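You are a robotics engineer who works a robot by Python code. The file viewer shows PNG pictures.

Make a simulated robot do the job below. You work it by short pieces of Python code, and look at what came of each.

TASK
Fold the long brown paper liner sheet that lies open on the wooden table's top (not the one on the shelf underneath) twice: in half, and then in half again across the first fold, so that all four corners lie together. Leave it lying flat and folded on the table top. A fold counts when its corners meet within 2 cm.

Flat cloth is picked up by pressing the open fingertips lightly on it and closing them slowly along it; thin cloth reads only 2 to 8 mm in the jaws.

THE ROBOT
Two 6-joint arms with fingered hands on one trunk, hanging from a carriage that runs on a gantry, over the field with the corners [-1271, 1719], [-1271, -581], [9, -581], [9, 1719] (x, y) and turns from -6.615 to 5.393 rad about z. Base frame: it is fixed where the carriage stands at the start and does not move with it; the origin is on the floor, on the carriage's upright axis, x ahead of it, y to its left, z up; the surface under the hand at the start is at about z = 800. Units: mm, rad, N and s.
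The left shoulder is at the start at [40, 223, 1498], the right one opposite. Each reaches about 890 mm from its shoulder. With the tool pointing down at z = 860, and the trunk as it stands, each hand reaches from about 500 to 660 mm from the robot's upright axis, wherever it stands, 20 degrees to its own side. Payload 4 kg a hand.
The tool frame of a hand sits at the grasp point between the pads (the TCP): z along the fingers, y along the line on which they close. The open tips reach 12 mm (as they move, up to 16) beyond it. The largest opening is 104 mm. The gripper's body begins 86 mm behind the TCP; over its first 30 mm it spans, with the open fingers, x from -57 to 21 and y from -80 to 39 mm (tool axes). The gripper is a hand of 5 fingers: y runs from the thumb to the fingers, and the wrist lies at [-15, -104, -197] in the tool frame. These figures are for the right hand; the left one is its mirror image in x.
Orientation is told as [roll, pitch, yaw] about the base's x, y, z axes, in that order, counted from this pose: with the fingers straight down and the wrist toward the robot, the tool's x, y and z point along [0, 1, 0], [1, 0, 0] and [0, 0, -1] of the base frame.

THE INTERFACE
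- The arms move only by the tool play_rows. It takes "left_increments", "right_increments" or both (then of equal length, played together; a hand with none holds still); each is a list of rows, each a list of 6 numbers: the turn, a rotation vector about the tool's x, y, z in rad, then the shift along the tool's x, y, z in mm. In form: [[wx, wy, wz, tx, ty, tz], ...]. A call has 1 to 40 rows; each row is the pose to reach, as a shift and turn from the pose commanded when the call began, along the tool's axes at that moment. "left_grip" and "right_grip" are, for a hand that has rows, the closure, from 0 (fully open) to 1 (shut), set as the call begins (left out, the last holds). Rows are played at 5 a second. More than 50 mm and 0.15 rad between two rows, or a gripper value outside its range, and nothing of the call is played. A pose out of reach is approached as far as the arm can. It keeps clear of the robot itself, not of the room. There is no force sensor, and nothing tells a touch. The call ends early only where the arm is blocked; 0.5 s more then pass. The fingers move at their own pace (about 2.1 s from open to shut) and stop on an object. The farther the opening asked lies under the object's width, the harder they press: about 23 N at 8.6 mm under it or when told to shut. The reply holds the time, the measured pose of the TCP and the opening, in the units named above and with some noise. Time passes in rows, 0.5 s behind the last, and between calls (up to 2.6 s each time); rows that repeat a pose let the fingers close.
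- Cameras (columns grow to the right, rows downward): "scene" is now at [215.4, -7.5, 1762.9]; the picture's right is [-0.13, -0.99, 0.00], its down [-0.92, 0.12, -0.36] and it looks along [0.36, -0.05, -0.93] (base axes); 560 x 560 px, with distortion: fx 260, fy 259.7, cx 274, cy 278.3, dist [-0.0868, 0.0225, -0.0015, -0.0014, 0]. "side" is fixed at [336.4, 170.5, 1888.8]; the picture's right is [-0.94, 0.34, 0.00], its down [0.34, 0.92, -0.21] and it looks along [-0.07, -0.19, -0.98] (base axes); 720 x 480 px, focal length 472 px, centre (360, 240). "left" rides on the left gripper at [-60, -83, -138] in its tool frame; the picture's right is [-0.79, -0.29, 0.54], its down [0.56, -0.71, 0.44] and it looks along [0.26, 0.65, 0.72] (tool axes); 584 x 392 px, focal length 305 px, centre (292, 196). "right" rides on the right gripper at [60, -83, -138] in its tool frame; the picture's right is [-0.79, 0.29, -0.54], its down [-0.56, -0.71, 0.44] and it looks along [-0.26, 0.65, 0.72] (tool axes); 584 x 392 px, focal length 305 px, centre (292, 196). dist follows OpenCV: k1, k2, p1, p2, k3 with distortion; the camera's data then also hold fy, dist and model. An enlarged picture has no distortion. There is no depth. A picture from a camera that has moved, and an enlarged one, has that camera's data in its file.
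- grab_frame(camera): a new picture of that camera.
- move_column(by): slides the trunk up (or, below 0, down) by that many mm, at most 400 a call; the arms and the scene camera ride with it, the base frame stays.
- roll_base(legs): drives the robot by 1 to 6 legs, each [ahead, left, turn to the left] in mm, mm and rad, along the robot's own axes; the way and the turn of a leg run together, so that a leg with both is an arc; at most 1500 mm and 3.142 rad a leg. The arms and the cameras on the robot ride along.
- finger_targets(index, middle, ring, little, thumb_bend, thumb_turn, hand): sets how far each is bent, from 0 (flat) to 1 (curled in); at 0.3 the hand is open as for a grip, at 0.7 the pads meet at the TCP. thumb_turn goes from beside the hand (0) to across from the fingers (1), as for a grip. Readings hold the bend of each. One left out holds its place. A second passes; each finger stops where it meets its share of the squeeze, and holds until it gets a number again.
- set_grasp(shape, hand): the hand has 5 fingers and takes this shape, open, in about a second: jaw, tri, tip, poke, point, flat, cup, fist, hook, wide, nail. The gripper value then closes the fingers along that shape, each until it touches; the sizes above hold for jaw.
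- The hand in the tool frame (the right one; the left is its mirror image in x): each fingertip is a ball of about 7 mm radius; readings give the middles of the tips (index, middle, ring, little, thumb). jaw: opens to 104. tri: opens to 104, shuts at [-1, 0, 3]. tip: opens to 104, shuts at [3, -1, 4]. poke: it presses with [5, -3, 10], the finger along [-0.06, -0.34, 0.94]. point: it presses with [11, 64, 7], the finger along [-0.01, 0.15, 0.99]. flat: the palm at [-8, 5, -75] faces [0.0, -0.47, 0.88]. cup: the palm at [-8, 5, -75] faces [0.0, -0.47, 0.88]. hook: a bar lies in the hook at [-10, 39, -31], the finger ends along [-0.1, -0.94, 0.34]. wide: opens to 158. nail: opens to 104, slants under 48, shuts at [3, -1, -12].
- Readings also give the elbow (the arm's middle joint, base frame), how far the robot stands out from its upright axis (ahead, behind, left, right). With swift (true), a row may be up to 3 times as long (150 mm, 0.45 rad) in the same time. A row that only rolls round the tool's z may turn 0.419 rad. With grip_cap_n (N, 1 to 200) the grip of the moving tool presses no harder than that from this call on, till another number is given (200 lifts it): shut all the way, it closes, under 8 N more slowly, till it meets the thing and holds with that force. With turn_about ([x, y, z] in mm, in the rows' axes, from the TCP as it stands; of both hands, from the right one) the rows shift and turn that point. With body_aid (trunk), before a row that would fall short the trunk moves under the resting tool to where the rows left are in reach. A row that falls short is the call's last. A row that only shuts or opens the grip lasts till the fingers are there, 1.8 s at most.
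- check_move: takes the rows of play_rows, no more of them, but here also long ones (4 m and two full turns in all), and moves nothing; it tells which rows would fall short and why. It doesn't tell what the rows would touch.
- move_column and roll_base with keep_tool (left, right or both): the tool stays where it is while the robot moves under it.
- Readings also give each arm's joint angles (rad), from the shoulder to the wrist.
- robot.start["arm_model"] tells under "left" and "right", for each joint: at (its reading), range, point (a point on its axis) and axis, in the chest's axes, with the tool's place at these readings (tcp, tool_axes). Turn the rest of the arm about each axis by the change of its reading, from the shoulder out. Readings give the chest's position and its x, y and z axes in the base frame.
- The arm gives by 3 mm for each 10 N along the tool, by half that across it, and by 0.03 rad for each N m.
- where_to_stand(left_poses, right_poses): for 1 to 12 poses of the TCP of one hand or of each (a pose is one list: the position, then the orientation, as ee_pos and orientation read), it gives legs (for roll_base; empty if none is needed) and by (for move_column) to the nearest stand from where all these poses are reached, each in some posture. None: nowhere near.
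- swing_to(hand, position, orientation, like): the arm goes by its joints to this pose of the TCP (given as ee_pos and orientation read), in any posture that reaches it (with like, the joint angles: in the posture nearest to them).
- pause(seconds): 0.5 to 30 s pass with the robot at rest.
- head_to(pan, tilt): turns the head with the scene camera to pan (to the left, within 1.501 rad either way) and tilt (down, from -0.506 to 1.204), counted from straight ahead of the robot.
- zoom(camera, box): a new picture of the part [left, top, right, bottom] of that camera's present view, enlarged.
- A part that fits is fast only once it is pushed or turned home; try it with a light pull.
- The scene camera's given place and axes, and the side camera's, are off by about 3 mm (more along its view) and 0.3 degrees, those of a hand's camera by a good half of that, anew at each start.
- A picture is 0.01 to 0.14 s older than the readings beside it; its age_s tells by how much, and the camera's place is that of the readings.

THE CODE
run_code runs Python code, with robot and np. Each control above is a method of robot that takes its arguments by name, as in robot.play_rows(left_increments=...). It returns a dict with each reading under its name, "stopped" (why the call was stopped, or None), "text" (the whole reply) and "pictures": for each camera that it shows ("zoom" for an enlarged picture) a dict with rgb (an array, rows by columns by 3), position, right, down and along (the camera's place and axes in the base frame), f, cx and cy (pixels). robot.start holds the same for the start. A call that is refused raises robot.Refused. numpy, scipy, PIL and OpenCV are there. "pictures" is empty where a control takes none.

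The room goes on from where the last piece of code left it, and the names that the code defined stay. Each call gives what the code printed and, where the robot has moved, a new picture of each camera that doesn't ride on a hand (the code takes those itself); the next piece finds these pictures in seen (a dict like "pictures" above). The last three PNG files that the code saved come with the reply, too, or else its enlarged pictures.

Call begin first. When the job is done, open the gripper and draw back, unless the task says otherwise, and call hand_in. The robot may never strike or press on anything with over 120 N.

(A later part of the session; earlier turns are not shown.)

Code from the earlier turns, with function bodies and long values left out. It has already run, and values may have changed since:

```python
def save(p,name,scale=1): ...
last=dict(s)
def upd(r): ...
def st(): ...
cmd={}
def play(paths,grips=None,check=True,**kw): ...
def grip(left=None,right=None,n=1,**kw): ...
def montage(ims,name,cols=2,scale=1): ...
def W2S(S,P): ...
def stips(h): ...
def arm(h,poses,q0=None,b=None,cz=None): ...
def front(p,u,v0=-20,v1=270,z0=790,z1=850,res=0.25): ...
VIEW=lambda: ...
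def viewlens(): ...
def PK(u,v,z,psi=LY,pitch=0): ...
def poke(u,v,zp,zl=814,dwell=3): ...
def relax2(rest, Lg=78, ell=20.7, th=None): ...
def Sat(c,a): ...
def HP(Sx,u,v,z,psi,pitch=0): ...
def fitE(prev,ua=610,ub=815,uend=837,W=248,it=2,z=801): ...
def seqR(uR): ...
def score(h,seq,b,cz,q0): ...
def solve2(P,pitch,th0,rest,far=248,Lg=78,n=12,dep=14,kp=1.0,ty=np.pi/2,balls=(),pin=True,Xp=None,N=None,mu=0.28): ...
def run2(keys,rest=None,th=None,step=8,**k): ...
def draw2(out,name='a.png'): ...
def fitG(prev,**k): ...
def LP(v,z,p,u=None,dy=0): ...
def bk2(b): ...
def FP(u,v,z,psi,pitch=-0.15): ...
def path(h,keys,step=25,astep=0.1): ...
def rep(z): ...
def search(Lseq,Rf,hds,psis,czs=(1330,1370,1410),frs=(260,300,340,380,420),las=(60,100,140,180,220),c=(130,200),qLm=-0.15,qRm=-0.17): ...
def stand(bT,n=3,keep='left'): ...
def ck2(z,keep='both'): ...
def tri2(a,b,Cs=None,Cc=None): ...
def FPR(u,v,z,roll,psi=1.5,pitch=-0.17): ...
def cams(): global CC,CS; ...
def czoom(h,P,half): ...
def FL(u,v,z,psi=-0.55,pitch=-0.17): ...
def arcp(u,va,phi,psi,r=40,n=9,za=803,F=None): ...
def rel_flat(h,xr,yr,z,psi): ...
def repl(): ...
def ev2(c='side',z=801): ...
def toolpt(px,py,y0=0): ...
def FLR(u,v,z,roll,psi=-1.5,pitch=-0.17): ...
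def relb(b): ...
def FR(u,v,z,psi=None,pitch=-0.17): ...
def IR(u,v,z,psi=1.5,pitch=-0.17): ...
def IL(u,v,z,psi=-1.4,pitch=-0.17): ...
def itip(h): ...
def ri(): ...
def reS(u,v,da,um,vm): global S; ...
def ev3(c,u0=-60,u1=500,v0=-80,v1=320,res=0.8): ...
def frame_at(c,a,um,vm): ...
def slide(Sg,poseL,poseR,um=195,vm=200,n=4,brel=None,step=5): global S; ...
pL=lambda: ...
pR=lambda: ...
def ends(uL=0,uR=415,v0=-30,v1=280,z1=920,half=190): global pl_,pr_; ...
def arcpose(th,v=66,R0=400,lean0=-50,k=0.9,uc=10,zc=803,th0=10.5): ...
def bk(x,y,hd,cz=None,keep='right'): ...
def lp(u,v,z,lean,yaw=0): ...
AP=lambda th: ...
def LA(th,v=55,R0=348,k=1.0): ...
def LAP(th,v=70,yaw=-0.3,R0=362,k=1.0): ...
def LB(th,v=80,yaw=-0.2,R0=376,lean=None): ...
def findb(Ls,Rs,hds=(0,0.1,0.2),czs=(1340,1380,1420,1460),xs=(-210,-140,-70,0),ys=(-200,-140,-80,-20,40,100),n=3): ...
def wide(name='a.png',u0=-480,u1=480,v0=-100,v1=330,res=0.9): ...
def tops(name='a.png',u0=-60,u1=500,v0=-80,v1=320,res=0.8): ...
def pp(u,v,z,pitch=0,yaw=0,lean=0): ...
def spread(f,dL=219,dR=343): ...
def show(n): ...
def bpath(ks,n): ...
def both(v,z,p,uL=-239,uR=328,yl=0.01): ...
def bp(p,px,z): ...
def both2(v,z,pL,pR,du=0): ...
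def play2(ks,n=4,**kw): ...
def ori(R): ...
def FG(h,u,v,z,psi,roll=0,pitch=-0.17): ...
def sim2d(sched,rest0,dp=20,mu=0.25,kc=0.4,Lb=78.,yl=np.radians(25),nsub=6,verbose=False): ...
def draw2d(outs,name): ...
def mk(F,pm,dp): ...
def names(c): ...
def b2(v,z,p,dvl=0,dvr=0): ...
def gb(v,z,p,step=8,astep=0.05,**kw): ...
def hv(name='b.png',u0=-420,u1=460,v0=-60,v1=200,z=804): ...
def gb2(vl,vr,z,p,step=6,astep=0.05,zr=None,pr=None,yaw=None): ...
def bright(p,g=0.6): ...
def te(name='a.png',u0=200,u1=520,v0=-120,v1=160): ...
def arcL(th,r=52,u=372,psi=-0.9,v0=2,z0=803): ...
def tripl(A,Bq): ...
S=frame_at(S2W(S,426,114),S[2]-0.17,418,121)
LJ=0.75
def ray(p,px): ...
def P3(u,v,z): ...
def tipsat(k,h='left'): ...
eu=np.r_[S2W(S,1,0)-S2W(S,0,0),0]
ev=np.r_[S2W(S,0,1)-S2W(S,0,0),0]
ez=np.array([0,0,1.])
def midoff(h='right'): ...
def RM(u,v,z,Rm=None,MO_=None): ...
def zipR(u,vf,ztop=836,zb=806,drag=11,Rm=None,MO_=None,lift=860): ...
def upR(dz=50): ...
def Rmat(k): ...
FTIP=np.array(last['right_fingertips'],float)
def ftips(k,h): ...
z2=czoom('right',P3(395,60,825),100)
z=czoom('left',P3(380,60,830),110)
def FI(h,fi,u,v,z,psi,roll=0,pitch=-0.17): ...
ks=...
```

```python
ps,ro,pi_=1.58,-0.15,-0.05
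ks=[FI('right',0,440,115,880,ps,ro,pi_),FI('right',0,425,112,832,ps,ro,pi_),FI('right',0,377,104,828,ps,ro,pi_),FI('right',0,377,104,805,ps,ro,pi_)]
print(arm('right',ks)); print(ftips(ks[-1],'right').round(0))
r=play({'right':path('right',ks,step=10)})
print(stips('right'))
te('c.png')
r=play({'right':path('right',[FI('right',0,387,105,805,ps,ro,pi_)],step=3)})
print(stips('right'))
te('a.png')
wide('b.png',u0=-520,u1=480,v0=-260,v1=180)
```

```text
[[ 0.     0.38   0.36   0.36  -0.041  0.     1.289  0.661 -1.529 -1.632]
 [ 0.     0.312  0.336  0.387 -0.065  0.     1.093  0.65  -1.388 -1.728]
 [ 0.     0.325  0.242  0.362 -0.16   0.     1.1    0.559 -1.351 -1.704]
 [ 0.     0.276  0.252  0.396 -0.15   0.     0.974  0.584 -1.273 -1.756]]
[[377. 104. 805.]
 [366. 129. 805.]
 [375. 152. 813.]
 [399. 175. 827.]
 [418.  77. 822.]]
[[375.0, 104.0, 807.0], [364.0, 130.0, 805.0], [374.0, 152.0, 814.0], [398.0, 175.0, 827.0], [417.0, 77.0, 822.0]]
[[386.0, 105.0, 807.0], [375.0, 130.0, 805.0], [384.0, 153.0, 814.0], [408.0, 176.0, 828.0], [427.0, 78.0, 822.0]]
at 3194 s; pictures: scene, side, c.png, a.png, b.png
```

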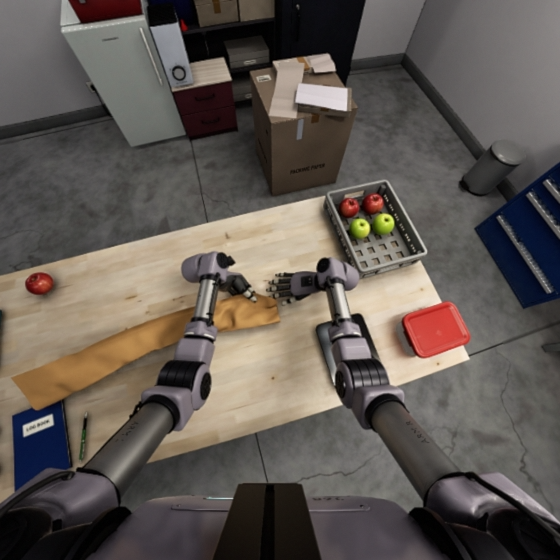

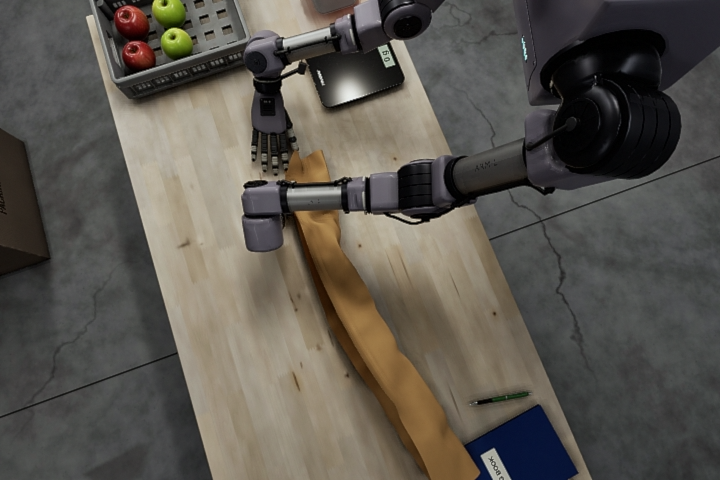

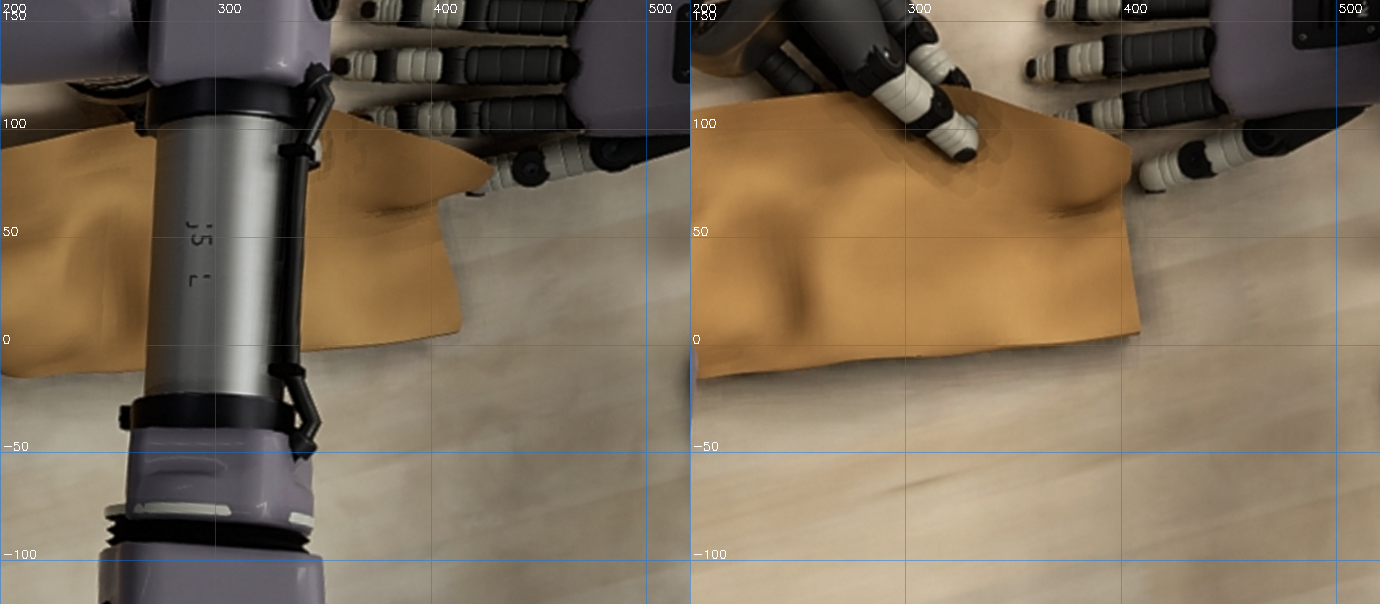

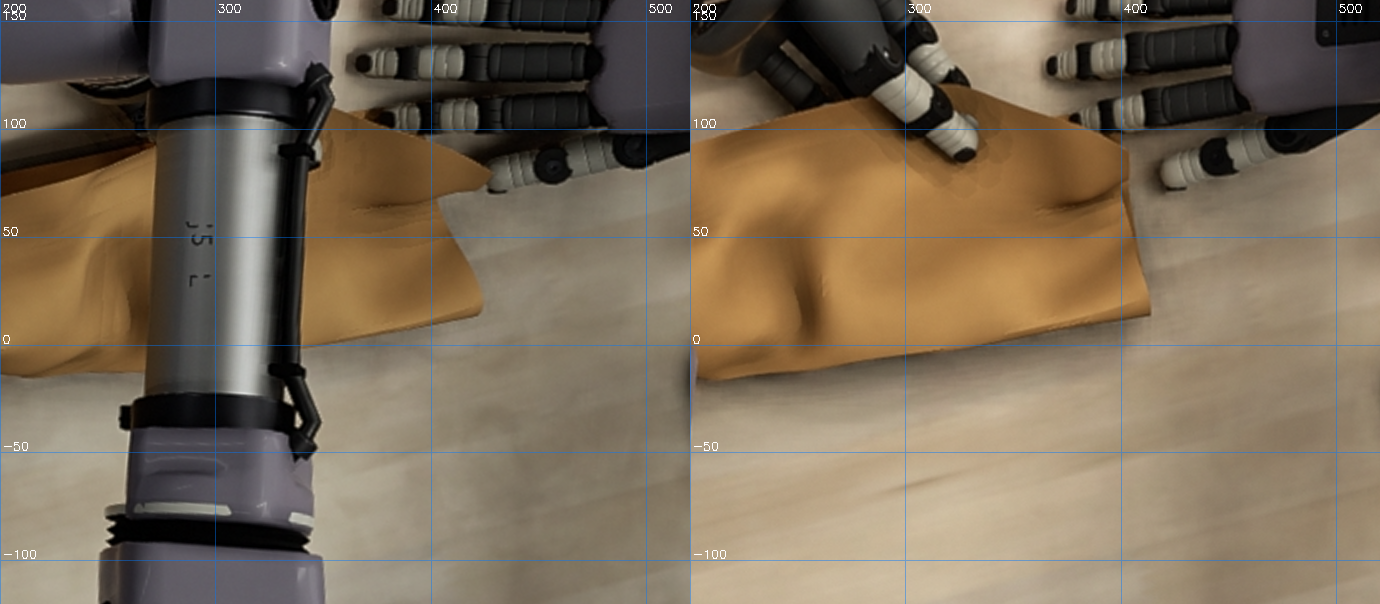

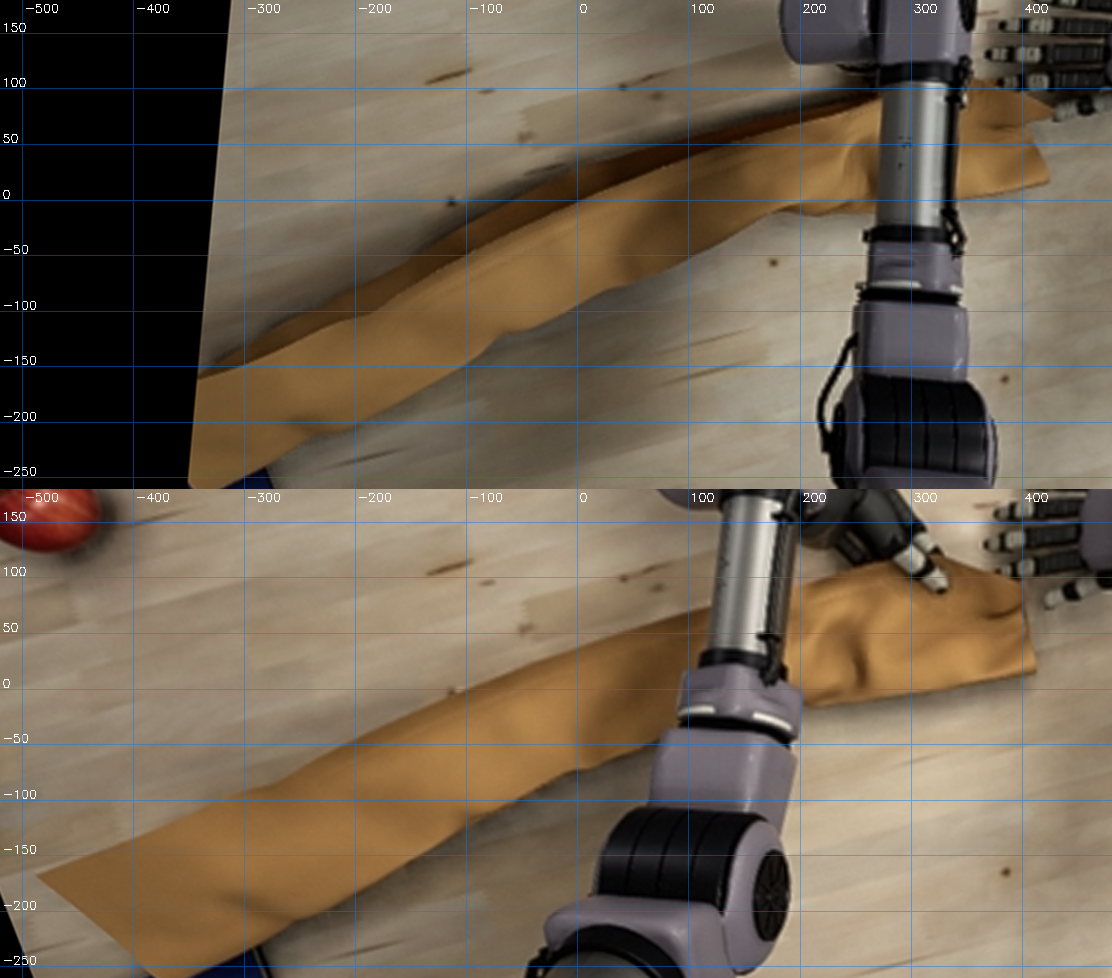

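```python
keys=[pp(326,89,832,0.85,-0.0,-LJ),pp(326,88,821.5,0.85,-0.0,-LJ)]
r=play({'left':path('left',keys,step=3,astep=0.04)})
st(); print(stips('left'))
te('c.png')
ks=[FI('right',0,388,106,822,ps,ro,pi_),FI('right',0,430,116,832,ps,ro,pi_),FI('right',0,450,116,880,ps,ro,pi_)]
r=play({'right':path('right',ks,step=8)})
te('a.png')
z2=czoom('right',P3(395,60,820),100)
f=front(z2,403,v0=-20,v1=150,z0=790,z1=870,res=0.3)
montage([z2['rgb'],f],'b.png',2)
```

```text
left [364.6, -216.8, 821.6] [-0.745, 0.85, -0.253] w 0.0 q [0.391, -0.119, 0.0, 1.028, 0.466, -1.445, 0.525]
right [359.9, -375.4, 778.0] [-0.151, -0.066, 1.33] w 0.0 q [0.424, -0.119, 0.0, 0.93, 0.635, -1.269, -1.782]
base [-99.3, -153.7, -0.283] chest [-103.9, -152.9, 1402.4] t 3195.8
[[334.0, 92.0, 820.0], [323.0, 82.0, 814.0], [308.0, 74.0, 812.0], [288.0, 74.0, 807.0], [330.0, 79.0, 828.0]]
at 3200 s; pictures: scene, side, c.png, a.png, b.png
```

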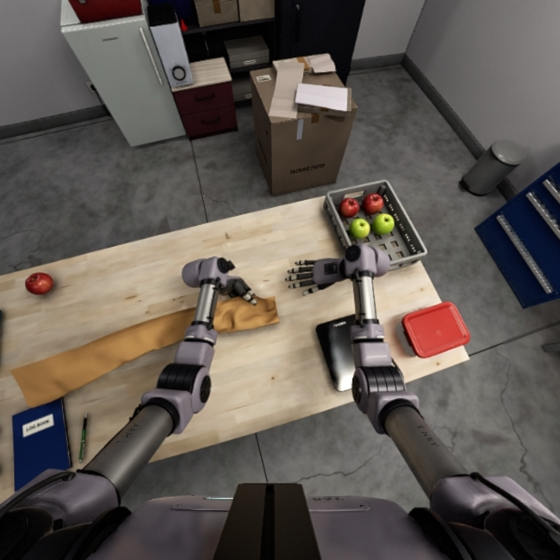

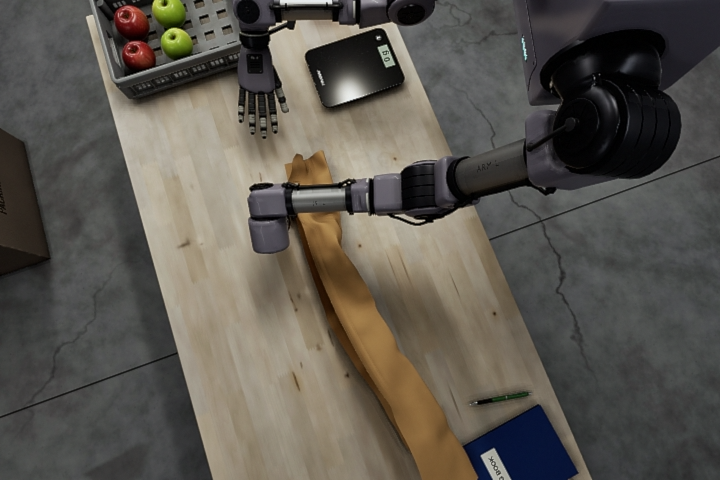

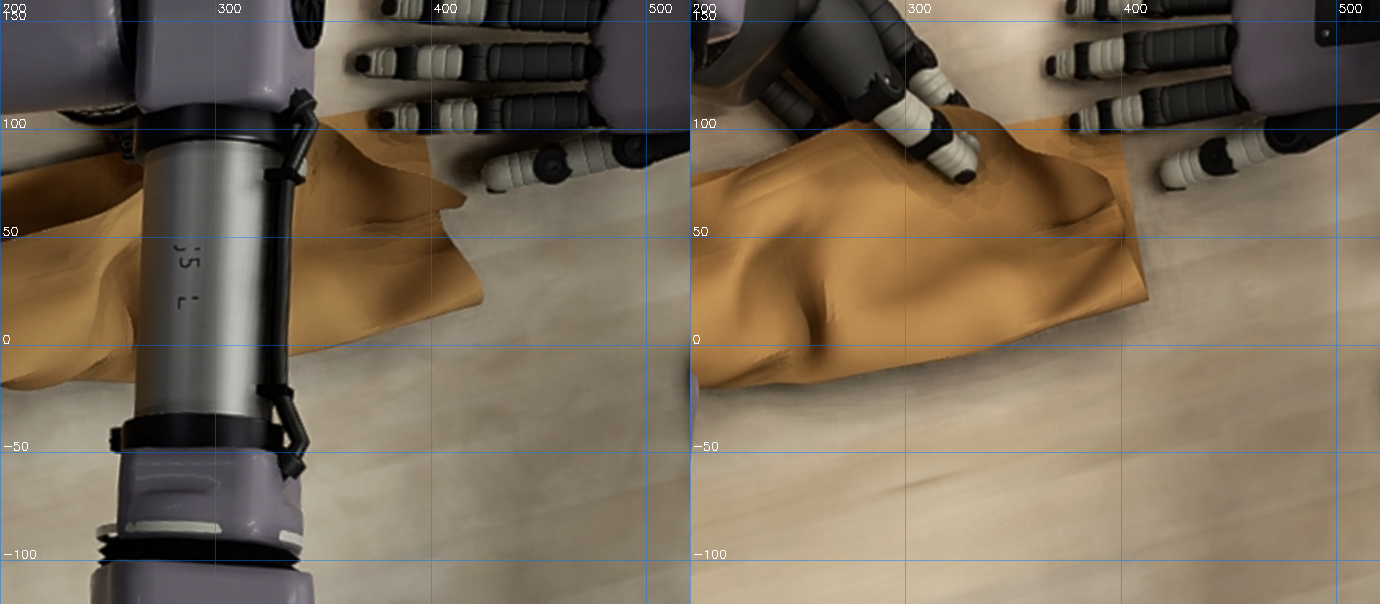

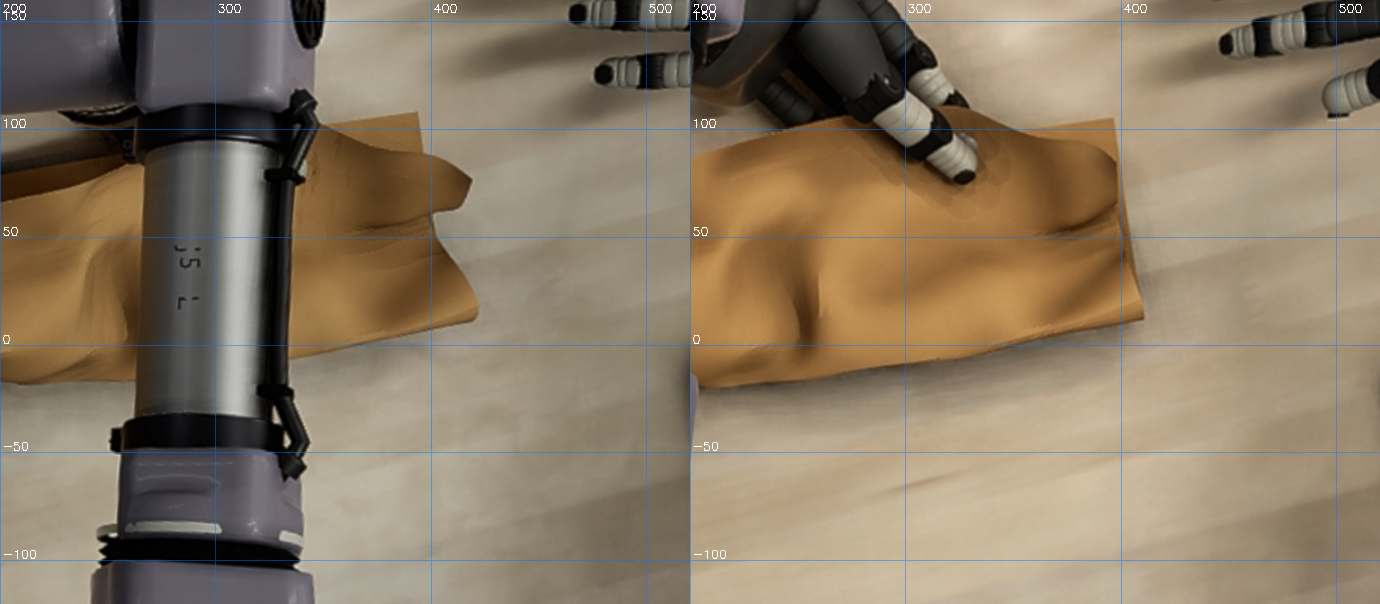

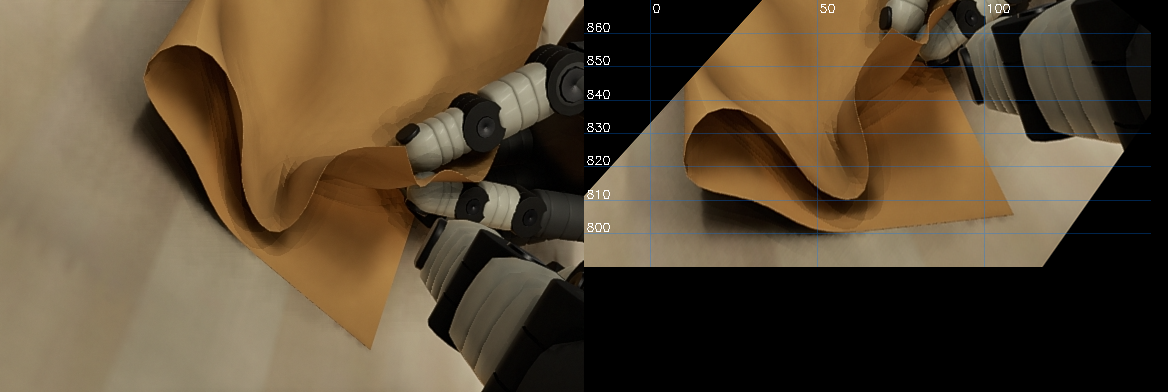

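```python
ps=1.7
def M(u,v,z,psi=None,roll=0,pitch=-0.17): return FI('right',1,u,v,z,ps if psi is None else psi,roll,pitch)
ks=[M(450,40,885),M(392,28,870),M(392,28,843)]
ks2=[M(393,22,835),M(395,10,826),M(396,3,818)]
print(arm('right',ks+ks2))
r=play({'right':path('right',ks,step=12)})
te('c.png')
r=play({'right':path('right',ks2,step=3)})
print(stips('right'))
te('a.png')
z=czoom('left',P3(380,30,820),120)
z2=czoom('right',P3(380,-5,815),80)
montage([z['rgb'],z2['rgb']],'b.png',2)
```

```text
[[ 0.001  0.404  0.263  0.219  0.057  0.     1.436  0.874 -1.745 -1.619]
 [ 0.     0.419  0.303  0.183 -0.082  0.     1.432  0.734 -1.704 -1.635]
 [ 0.     0.38   0.325  0.204 -0.076  0.     1.316  0.734 -1.633 -1.698]
 [ 0.     0.377  0.328  0.192 -0.074  0.     1.306  0.735 -1.618 -1.714]
 [ 0.001  0.381  0.332  0.163 -0.069  0.     1.316  0.738 -1.605 -1.73 ]
 [ 0.     0.378  0.335  0.149 -0.066  0.     1.306  0.74  -1.589 -1.747]]
[[410.0, -18.0, 821.0], [395.0, 6.0, 820.0], [403.0, 30.0, 822.0], [425.0, 58.0, 829.0], [456.0, -37.0, 836.0]]
at 3208 s; pictures: scene, side, c.png, a.png, b.png
```

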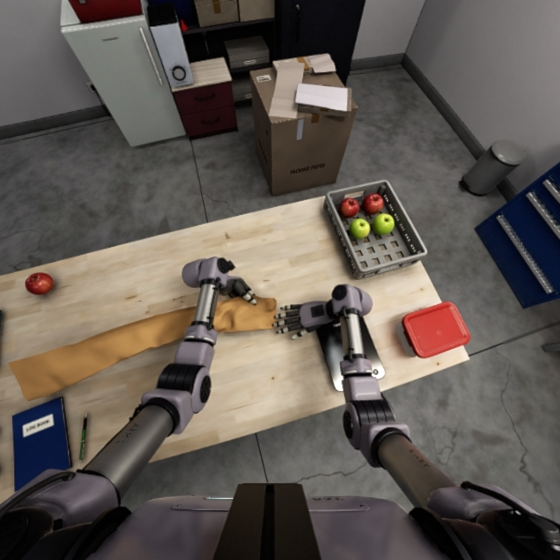

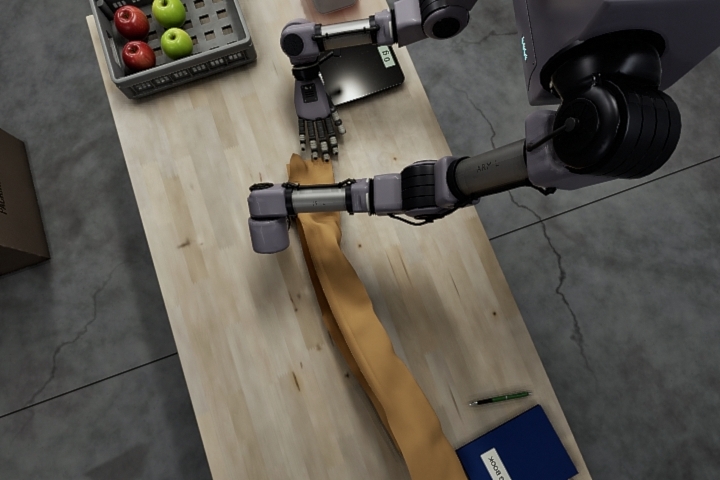

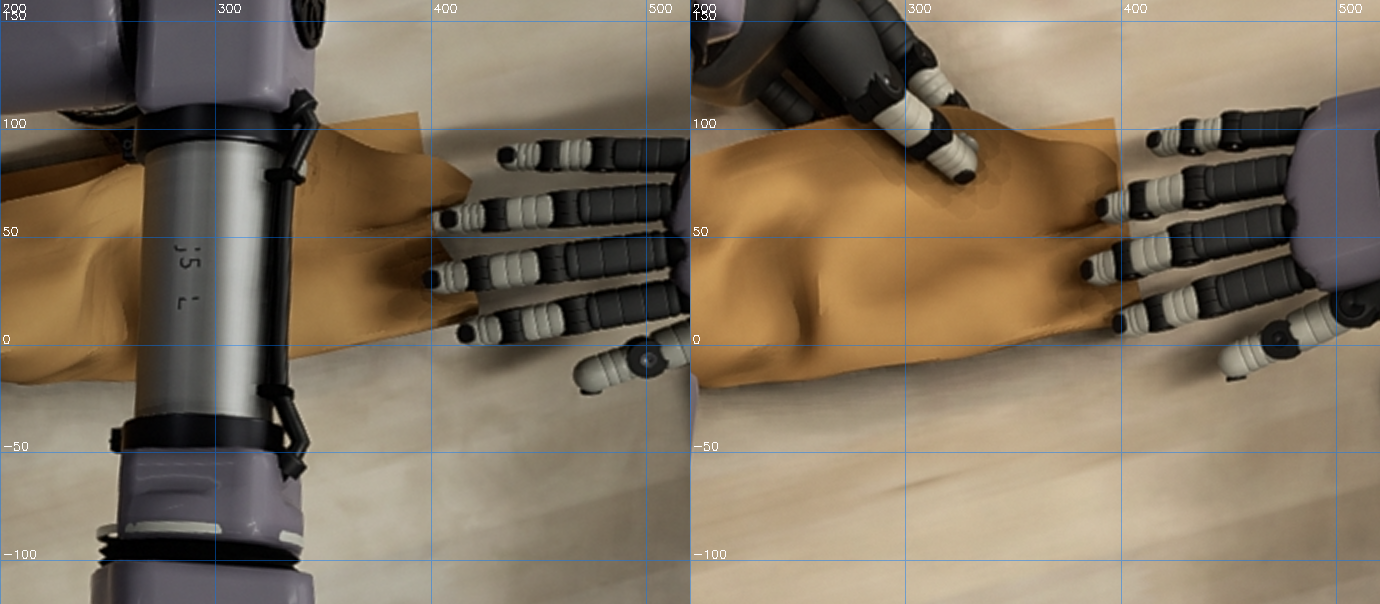

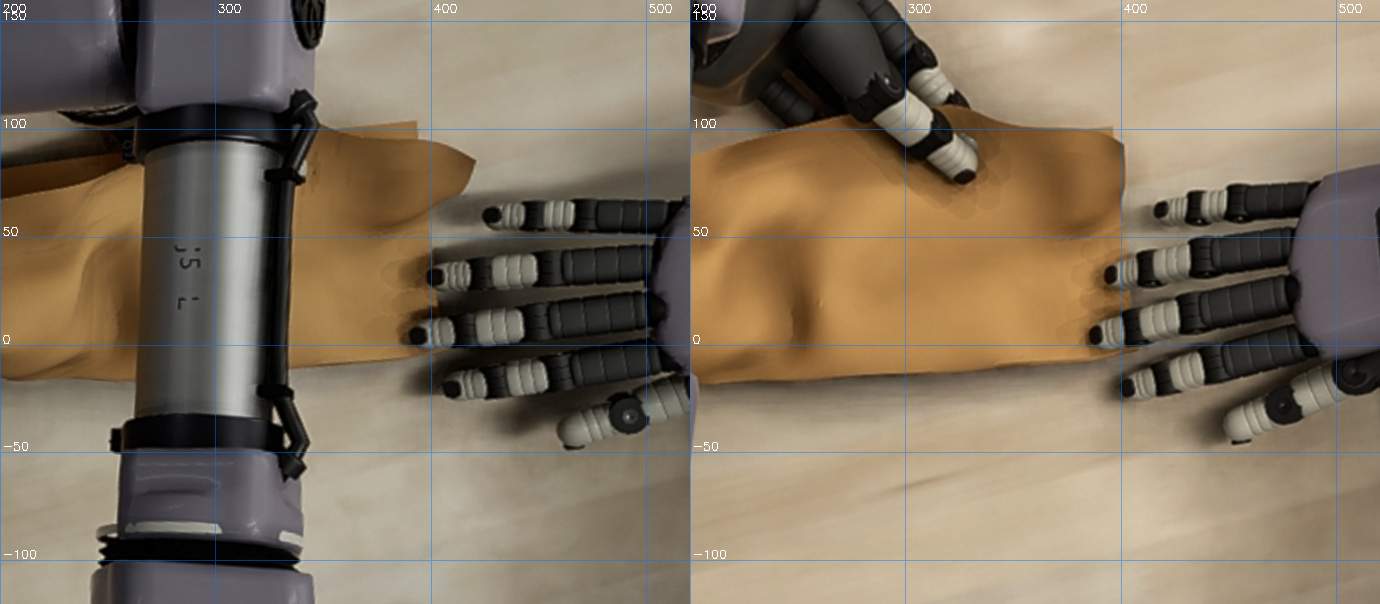

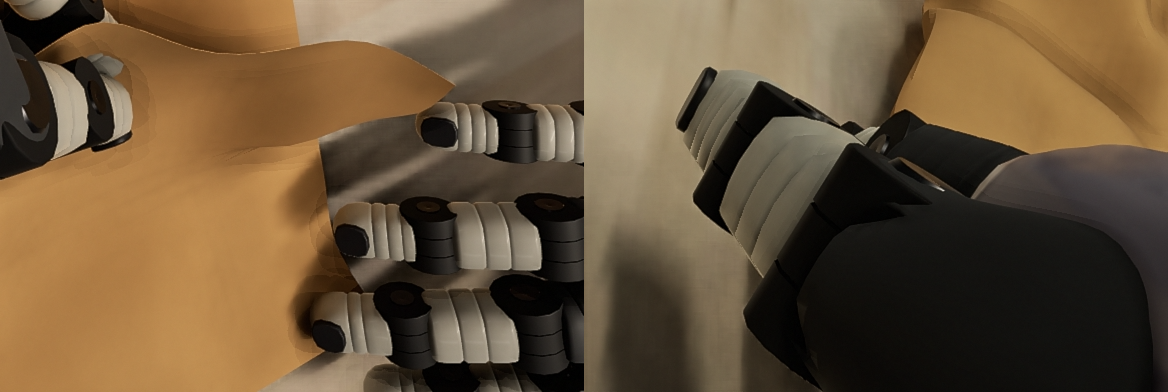

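```python
grip(left=1.0,n=2,grip_cap_n=2)
ks2=[M(396,-2,813),M(397,-6,810)]
r=play({'right':path('right',ks2,step=2)})
print(stips('right'),stips('left'))
te('a.png')
z=czoom('left',P3(370,40,820),130)
save(z,'b.png')
```

```text
[[410.0, -28.0, 812.0], [397.0, -4.0, 809.0], [404.0, 21.0, 813.0], [425.0, 48.0, 820.0], [456.0, -47.0, 828.0]] [[334.0, 91.0, 820.0], [322.0, 82.0, 814.0], [308.0, 73.0, 812.0], [288.0, 74.0, 807.0], [330.0, 79.0, 828.0]]
at 3212 s; pictures: scene, side, a.png, b.png
```

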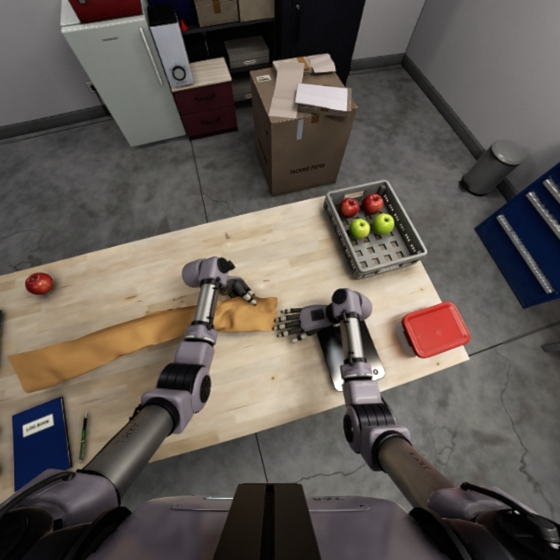

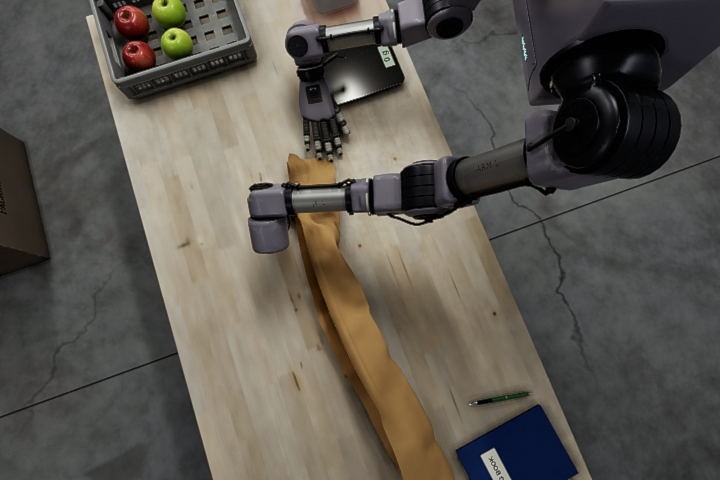

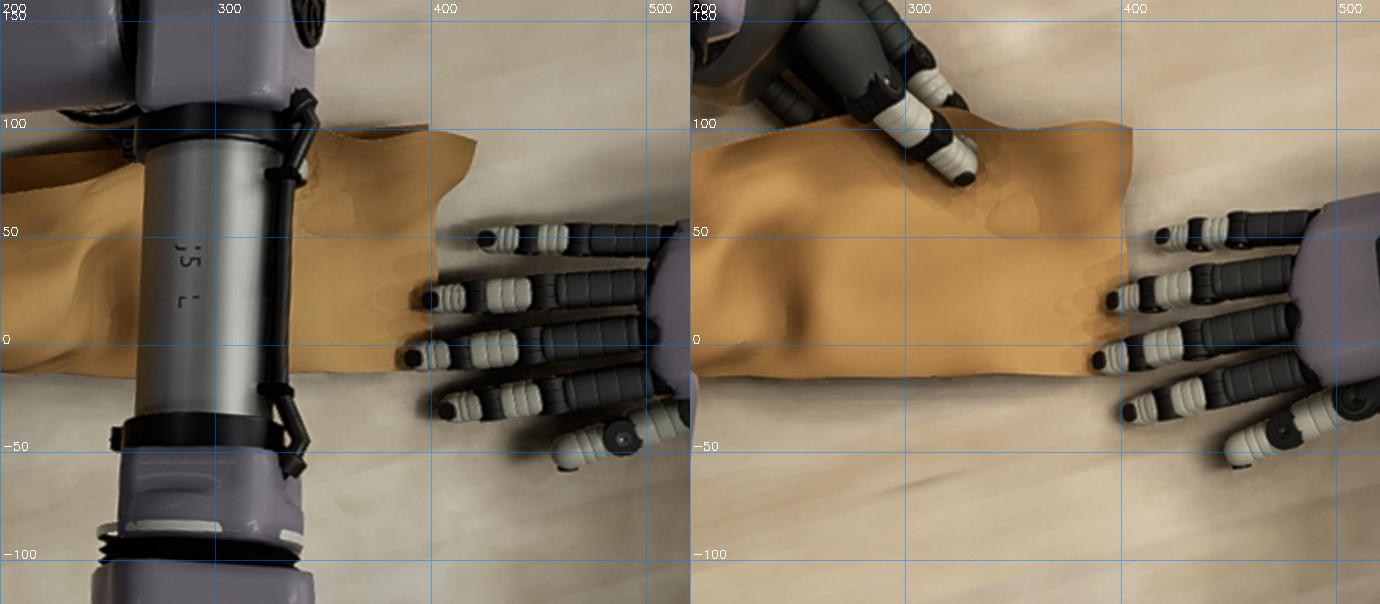

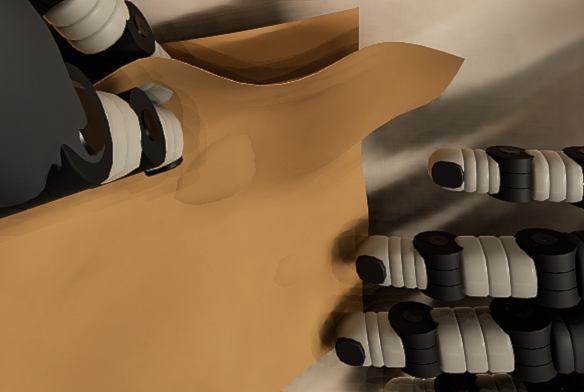

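```python
r=play({'right':path('right',[M(397,-7,803)],step=3)})
def zipM(u,v0,v1,ztop=828,zb=804,psi=1.65,lift=845):
    c=ftips(cmd['right'],'right')[1]
    play({'right':path('right',[M(c[0],c[1],lift,psi),M(u,v0,lift,psi),M(u,v0,ztop,psi)],step=12)})
    play({'right':path('right',[M(u,(v0+2*v1)/3,817,psi),M(u,v1,811,psi),M(u,v1,zb,psi)],step=3)})
    return stips('right')[1]
print(zipM(372,6,-6))
te('c.png')
print(zipM(348,5,-8))
te('a.png')
z=czoom('left',P3(350,30,820),130)
z2=czoom('right',P3(330,-15,810),80)
montage([z['rgb'],z2['rgb']],'b.png',2)
st()
```

```text
[371.0, -4.0, 808.0]
[347.0, -7.0, 807.0]
left [364.4, -216.6, 821.4] [-0.738, 0.847, -0.254] w 0.0 q [0.391, -0.12, 0.0, 1.03, 0.463, -1.445, 0.524]
right [238.8, -310.0, 767.8] [-0.004, -0.181, 1.386] w 0.0 q [0.108, -0.157, 0.0, 1.29, 0.67, -1.492, -1.731]
base [-99.3, -153.7, -0.283] chest [-103.9, -152.8, 1402.4] t 3223.3
at 3224 s; pictures: scene, side, c.png, a.png, b.png
```

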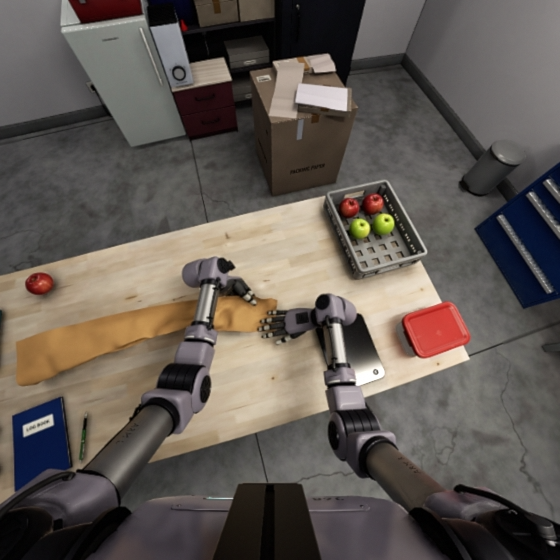

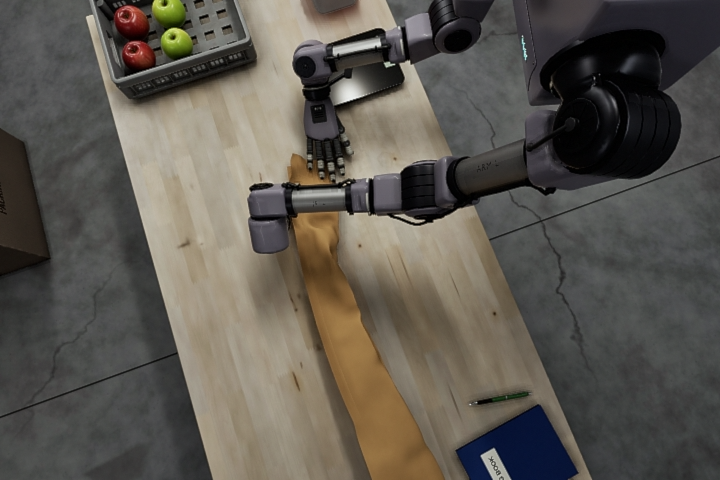

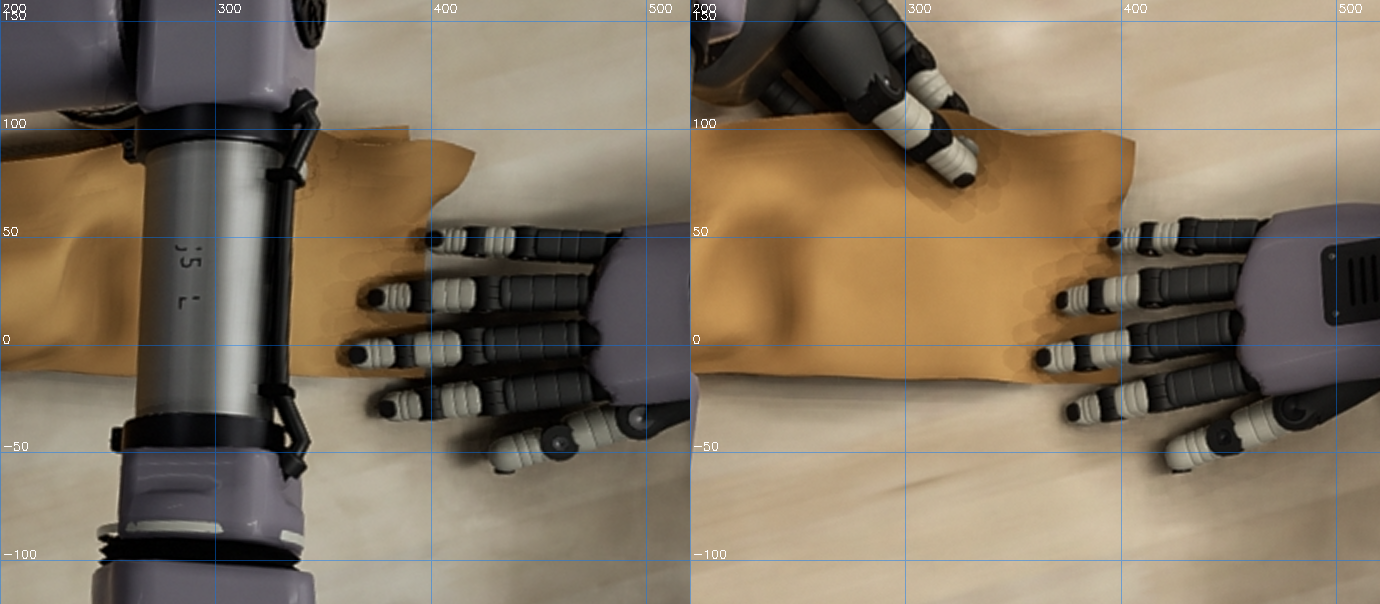

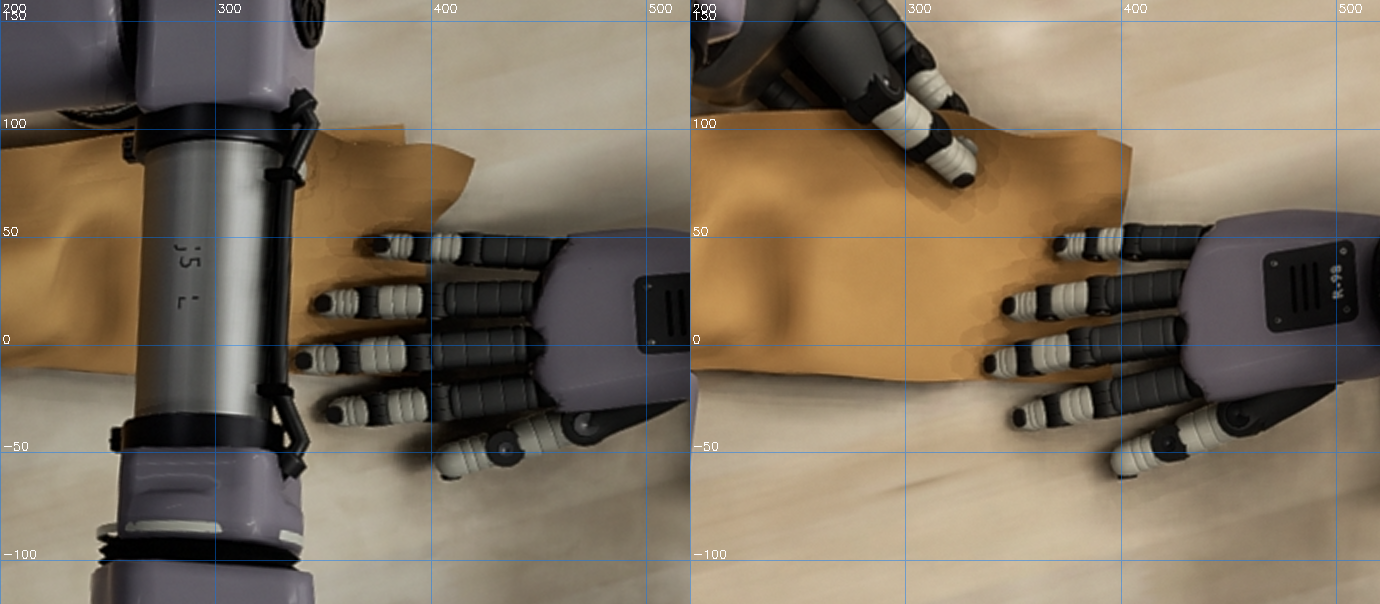

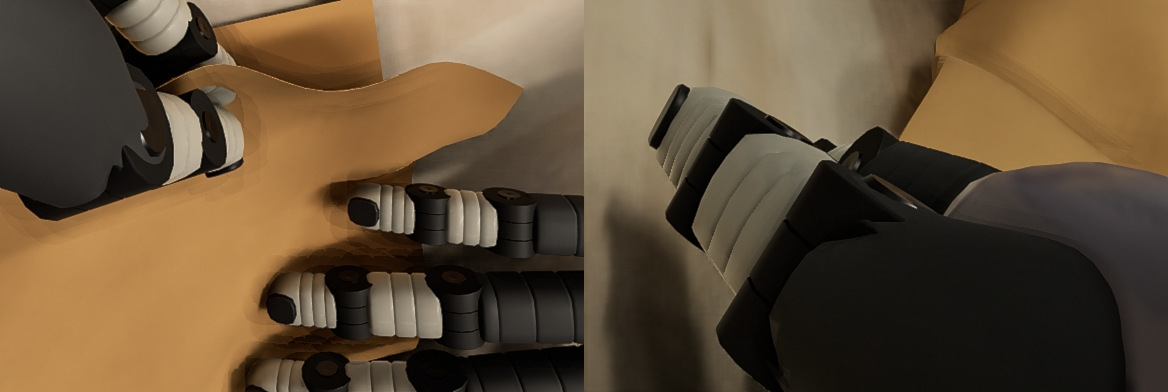

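```python
print(last['left_bend'])
r=robot.finger_targets(thumb_bend=0.45,hand='left'); upd(r)
print(last['left_bend'], stips('left'))
keys=[pp(326,90,827,0.85,0,-LJ),pp(322,112,832,0.85,0,-LJ),pp(318,135,842,0.85,0,-LJ)]
print(arm('left',keys+[pp(310,135,900,0.7,0,-LJ)]))
r=play({'left':path('left',keys,step=6,astep=0.04)})
st(); print(stips('left'))
te('a.png')
wide('b.png',u0=-520,u1=480,v0=-260,v1=180)
```

```text
[0.7, 0.71, 0.72, 0.72, 0.7, 1.0]
[0.71, 0.71, 0.73, 0.72, 0.7, 1.0] [[333.0, 89.0, 823.0], [322.0, 81.0, 815.0], [308.0, 74.0, 814.0], [288.0, 74.0, 807.0], [329.0, 71.0, 833.0]]
[[ 0.001  0.31   0.286  0.367 -0.115  0.     1.084  0.472 -1.473  0.539]
 [ 0.     0.268  0.3    0.448 -0.101  0.     0.977  0.49  -1.449  0.527]
 [ 0.     0.226  0.312  0.535 -0.089  0.     0.871  0.506 -1.433  0.517]
 [ 0.     0.388  0.307  0.384 -0.095  0.     1.307  0.481 -1.563  0.562]]
left [411.3, -219.0, 842.4] [-0.747, 0.852, -0.258] w 15.3 q [0.565, -0.091, 0.0, 0.817, 0.504, -1.414, 0.506]
right [237.6, -308.8, 768.1] [-0.005, -0.187, 1.389] w 0.0 q [0.108, -0.155, 0.0, 1.293, 0.679, -1.494, -1.735]
base [-99.3, -153.7, -0.283] chest [-104.0, -152.7, 1402.3] t 3228.3
[[323.0, 135.0, 844.0], [313.0, 127.0, 836.0], [298.0, 120.0, 834.0], [278.0, 120.0, 828.0], [318.0, 110.0, 861.0]]
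at 3229 s; pictures: scene, side, a.png, b.png
```

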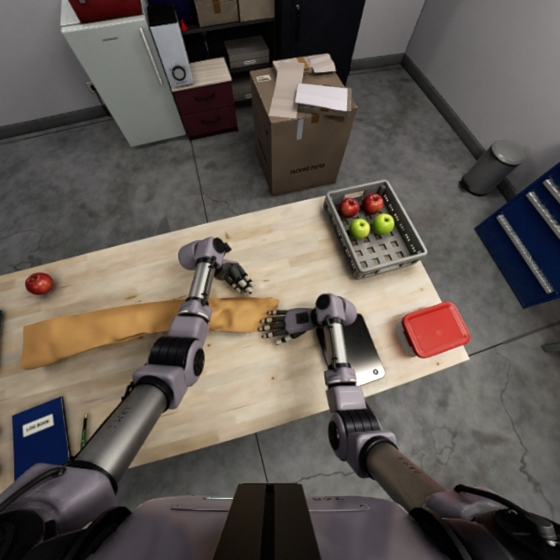

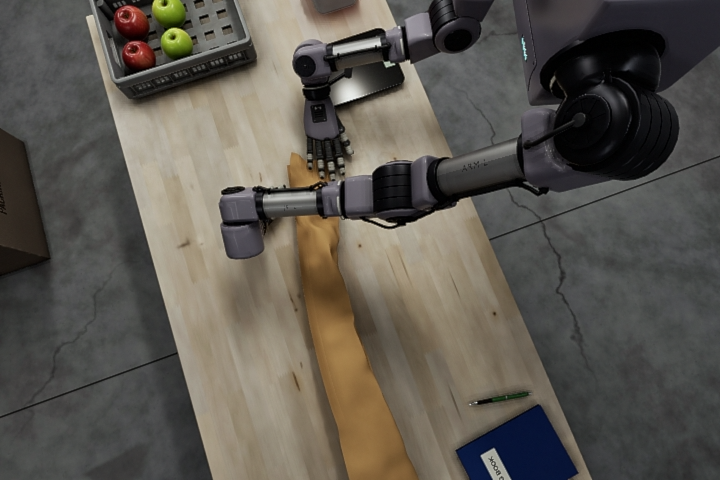

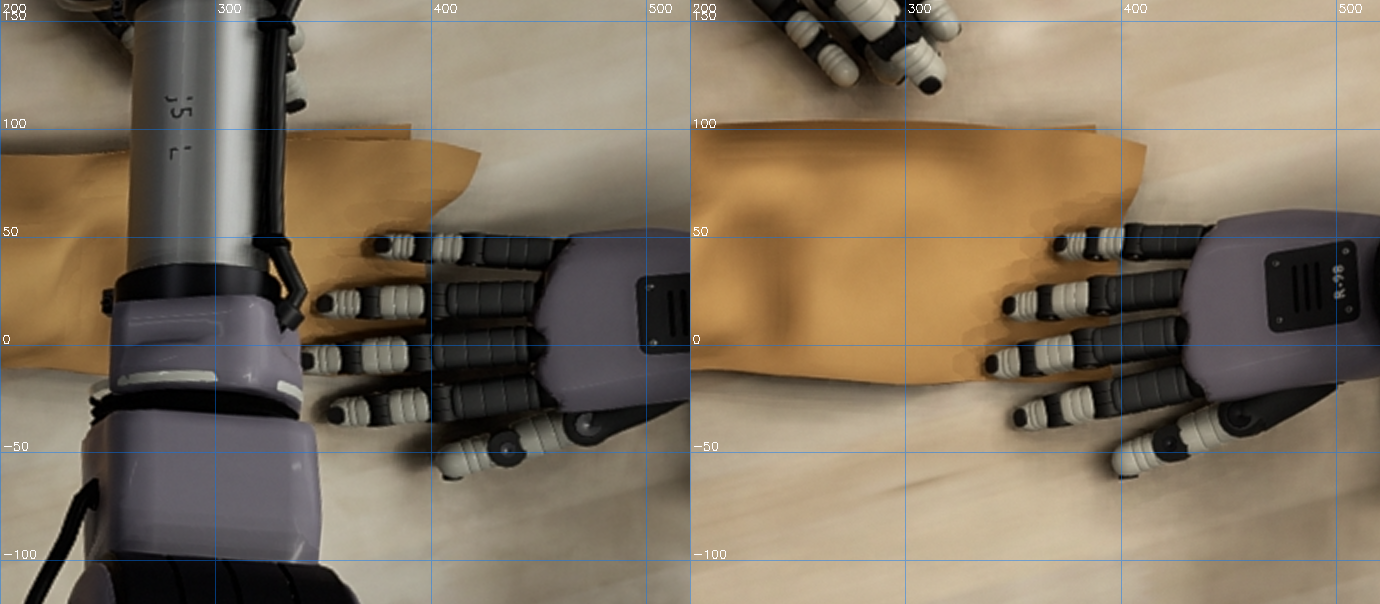

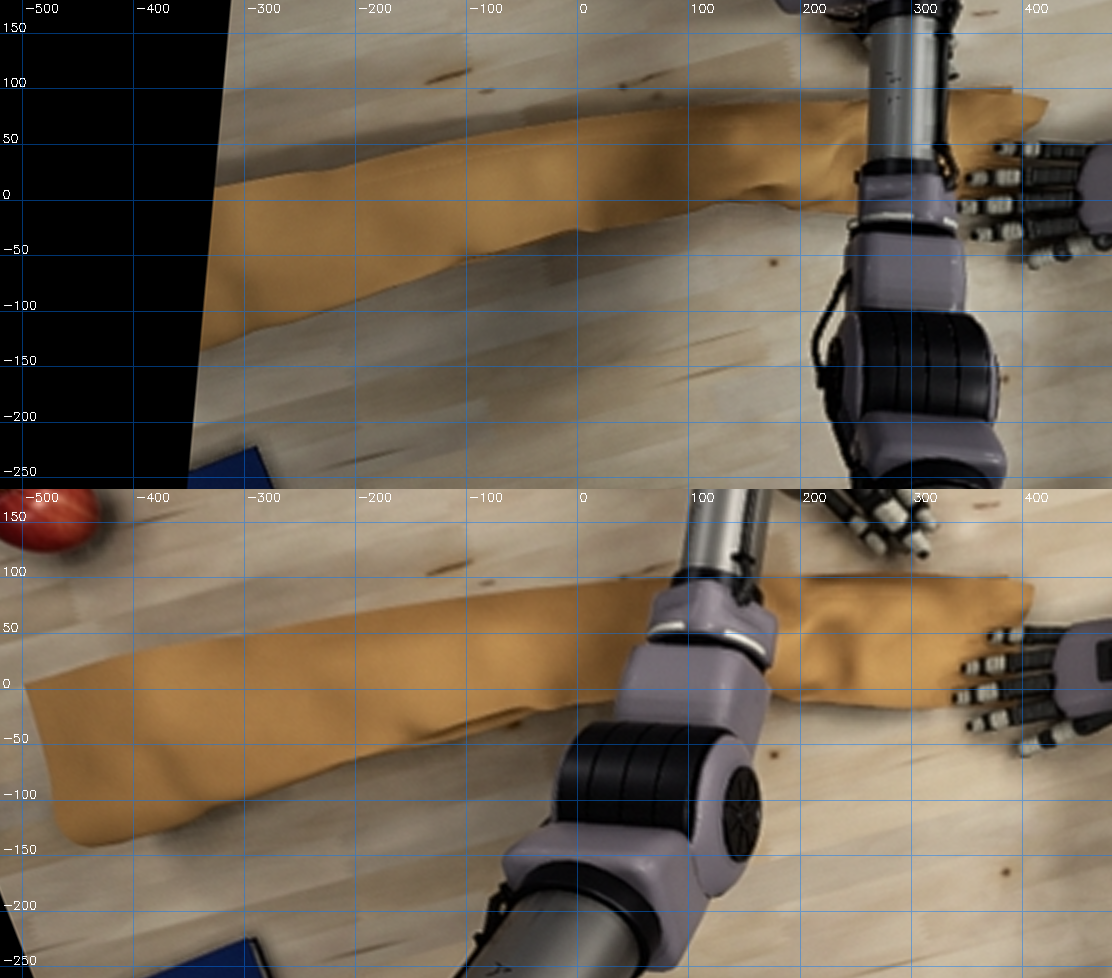

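```python
r=play({'left':path('left',[pp(300,135,920,0.7,0,-LJ),pp(180,60,1000,0.1,0,-0.5)],step=25)})
r=robot.set_grasp(shape='flat',hand='left'); upd(r)
grip(left=0.4,n=1,grip_cap_n=200)
c=ftips(cmd['right'],'right')[1]
r=play({'right':path('right',[M(c[0],c[1],830,1.65),M(400,0,865,1.65),M(450,100,890,1.58,0,-0.1)],step=12)})
te('a.png')
z2=czoom('right',P3(395,45,820),100)
f=front(z2,397,v0=-40,v1=130,z0=790,z1=870,res=0.3)
montage([z2['rgb'],f],'b.png',2)
wide('c.png',u0=-520,u1=480,v0=-260,v1=180)
st()
```

```text
left [371.7, -68.4, 1000.5] [-0.498, 0.102, -0.256] w 96.2 q [-0.068, 0.188, 0.0, 2.175, 0.527, -1.452, 0.405]
right [307.5, -436.3, 858.0] [0.004, -0.101, 1.319] w 0.0 q [0.328, 0.033, 0.0, 1.34, 0.784, -1.669, -1.527]
base [-99.3, -153.7, -0.283] chest [-104.3, -152.8, 1402.3] t 3242.3
at 3242 s; pictures: scene, side, a.png, b.png, c.png
```

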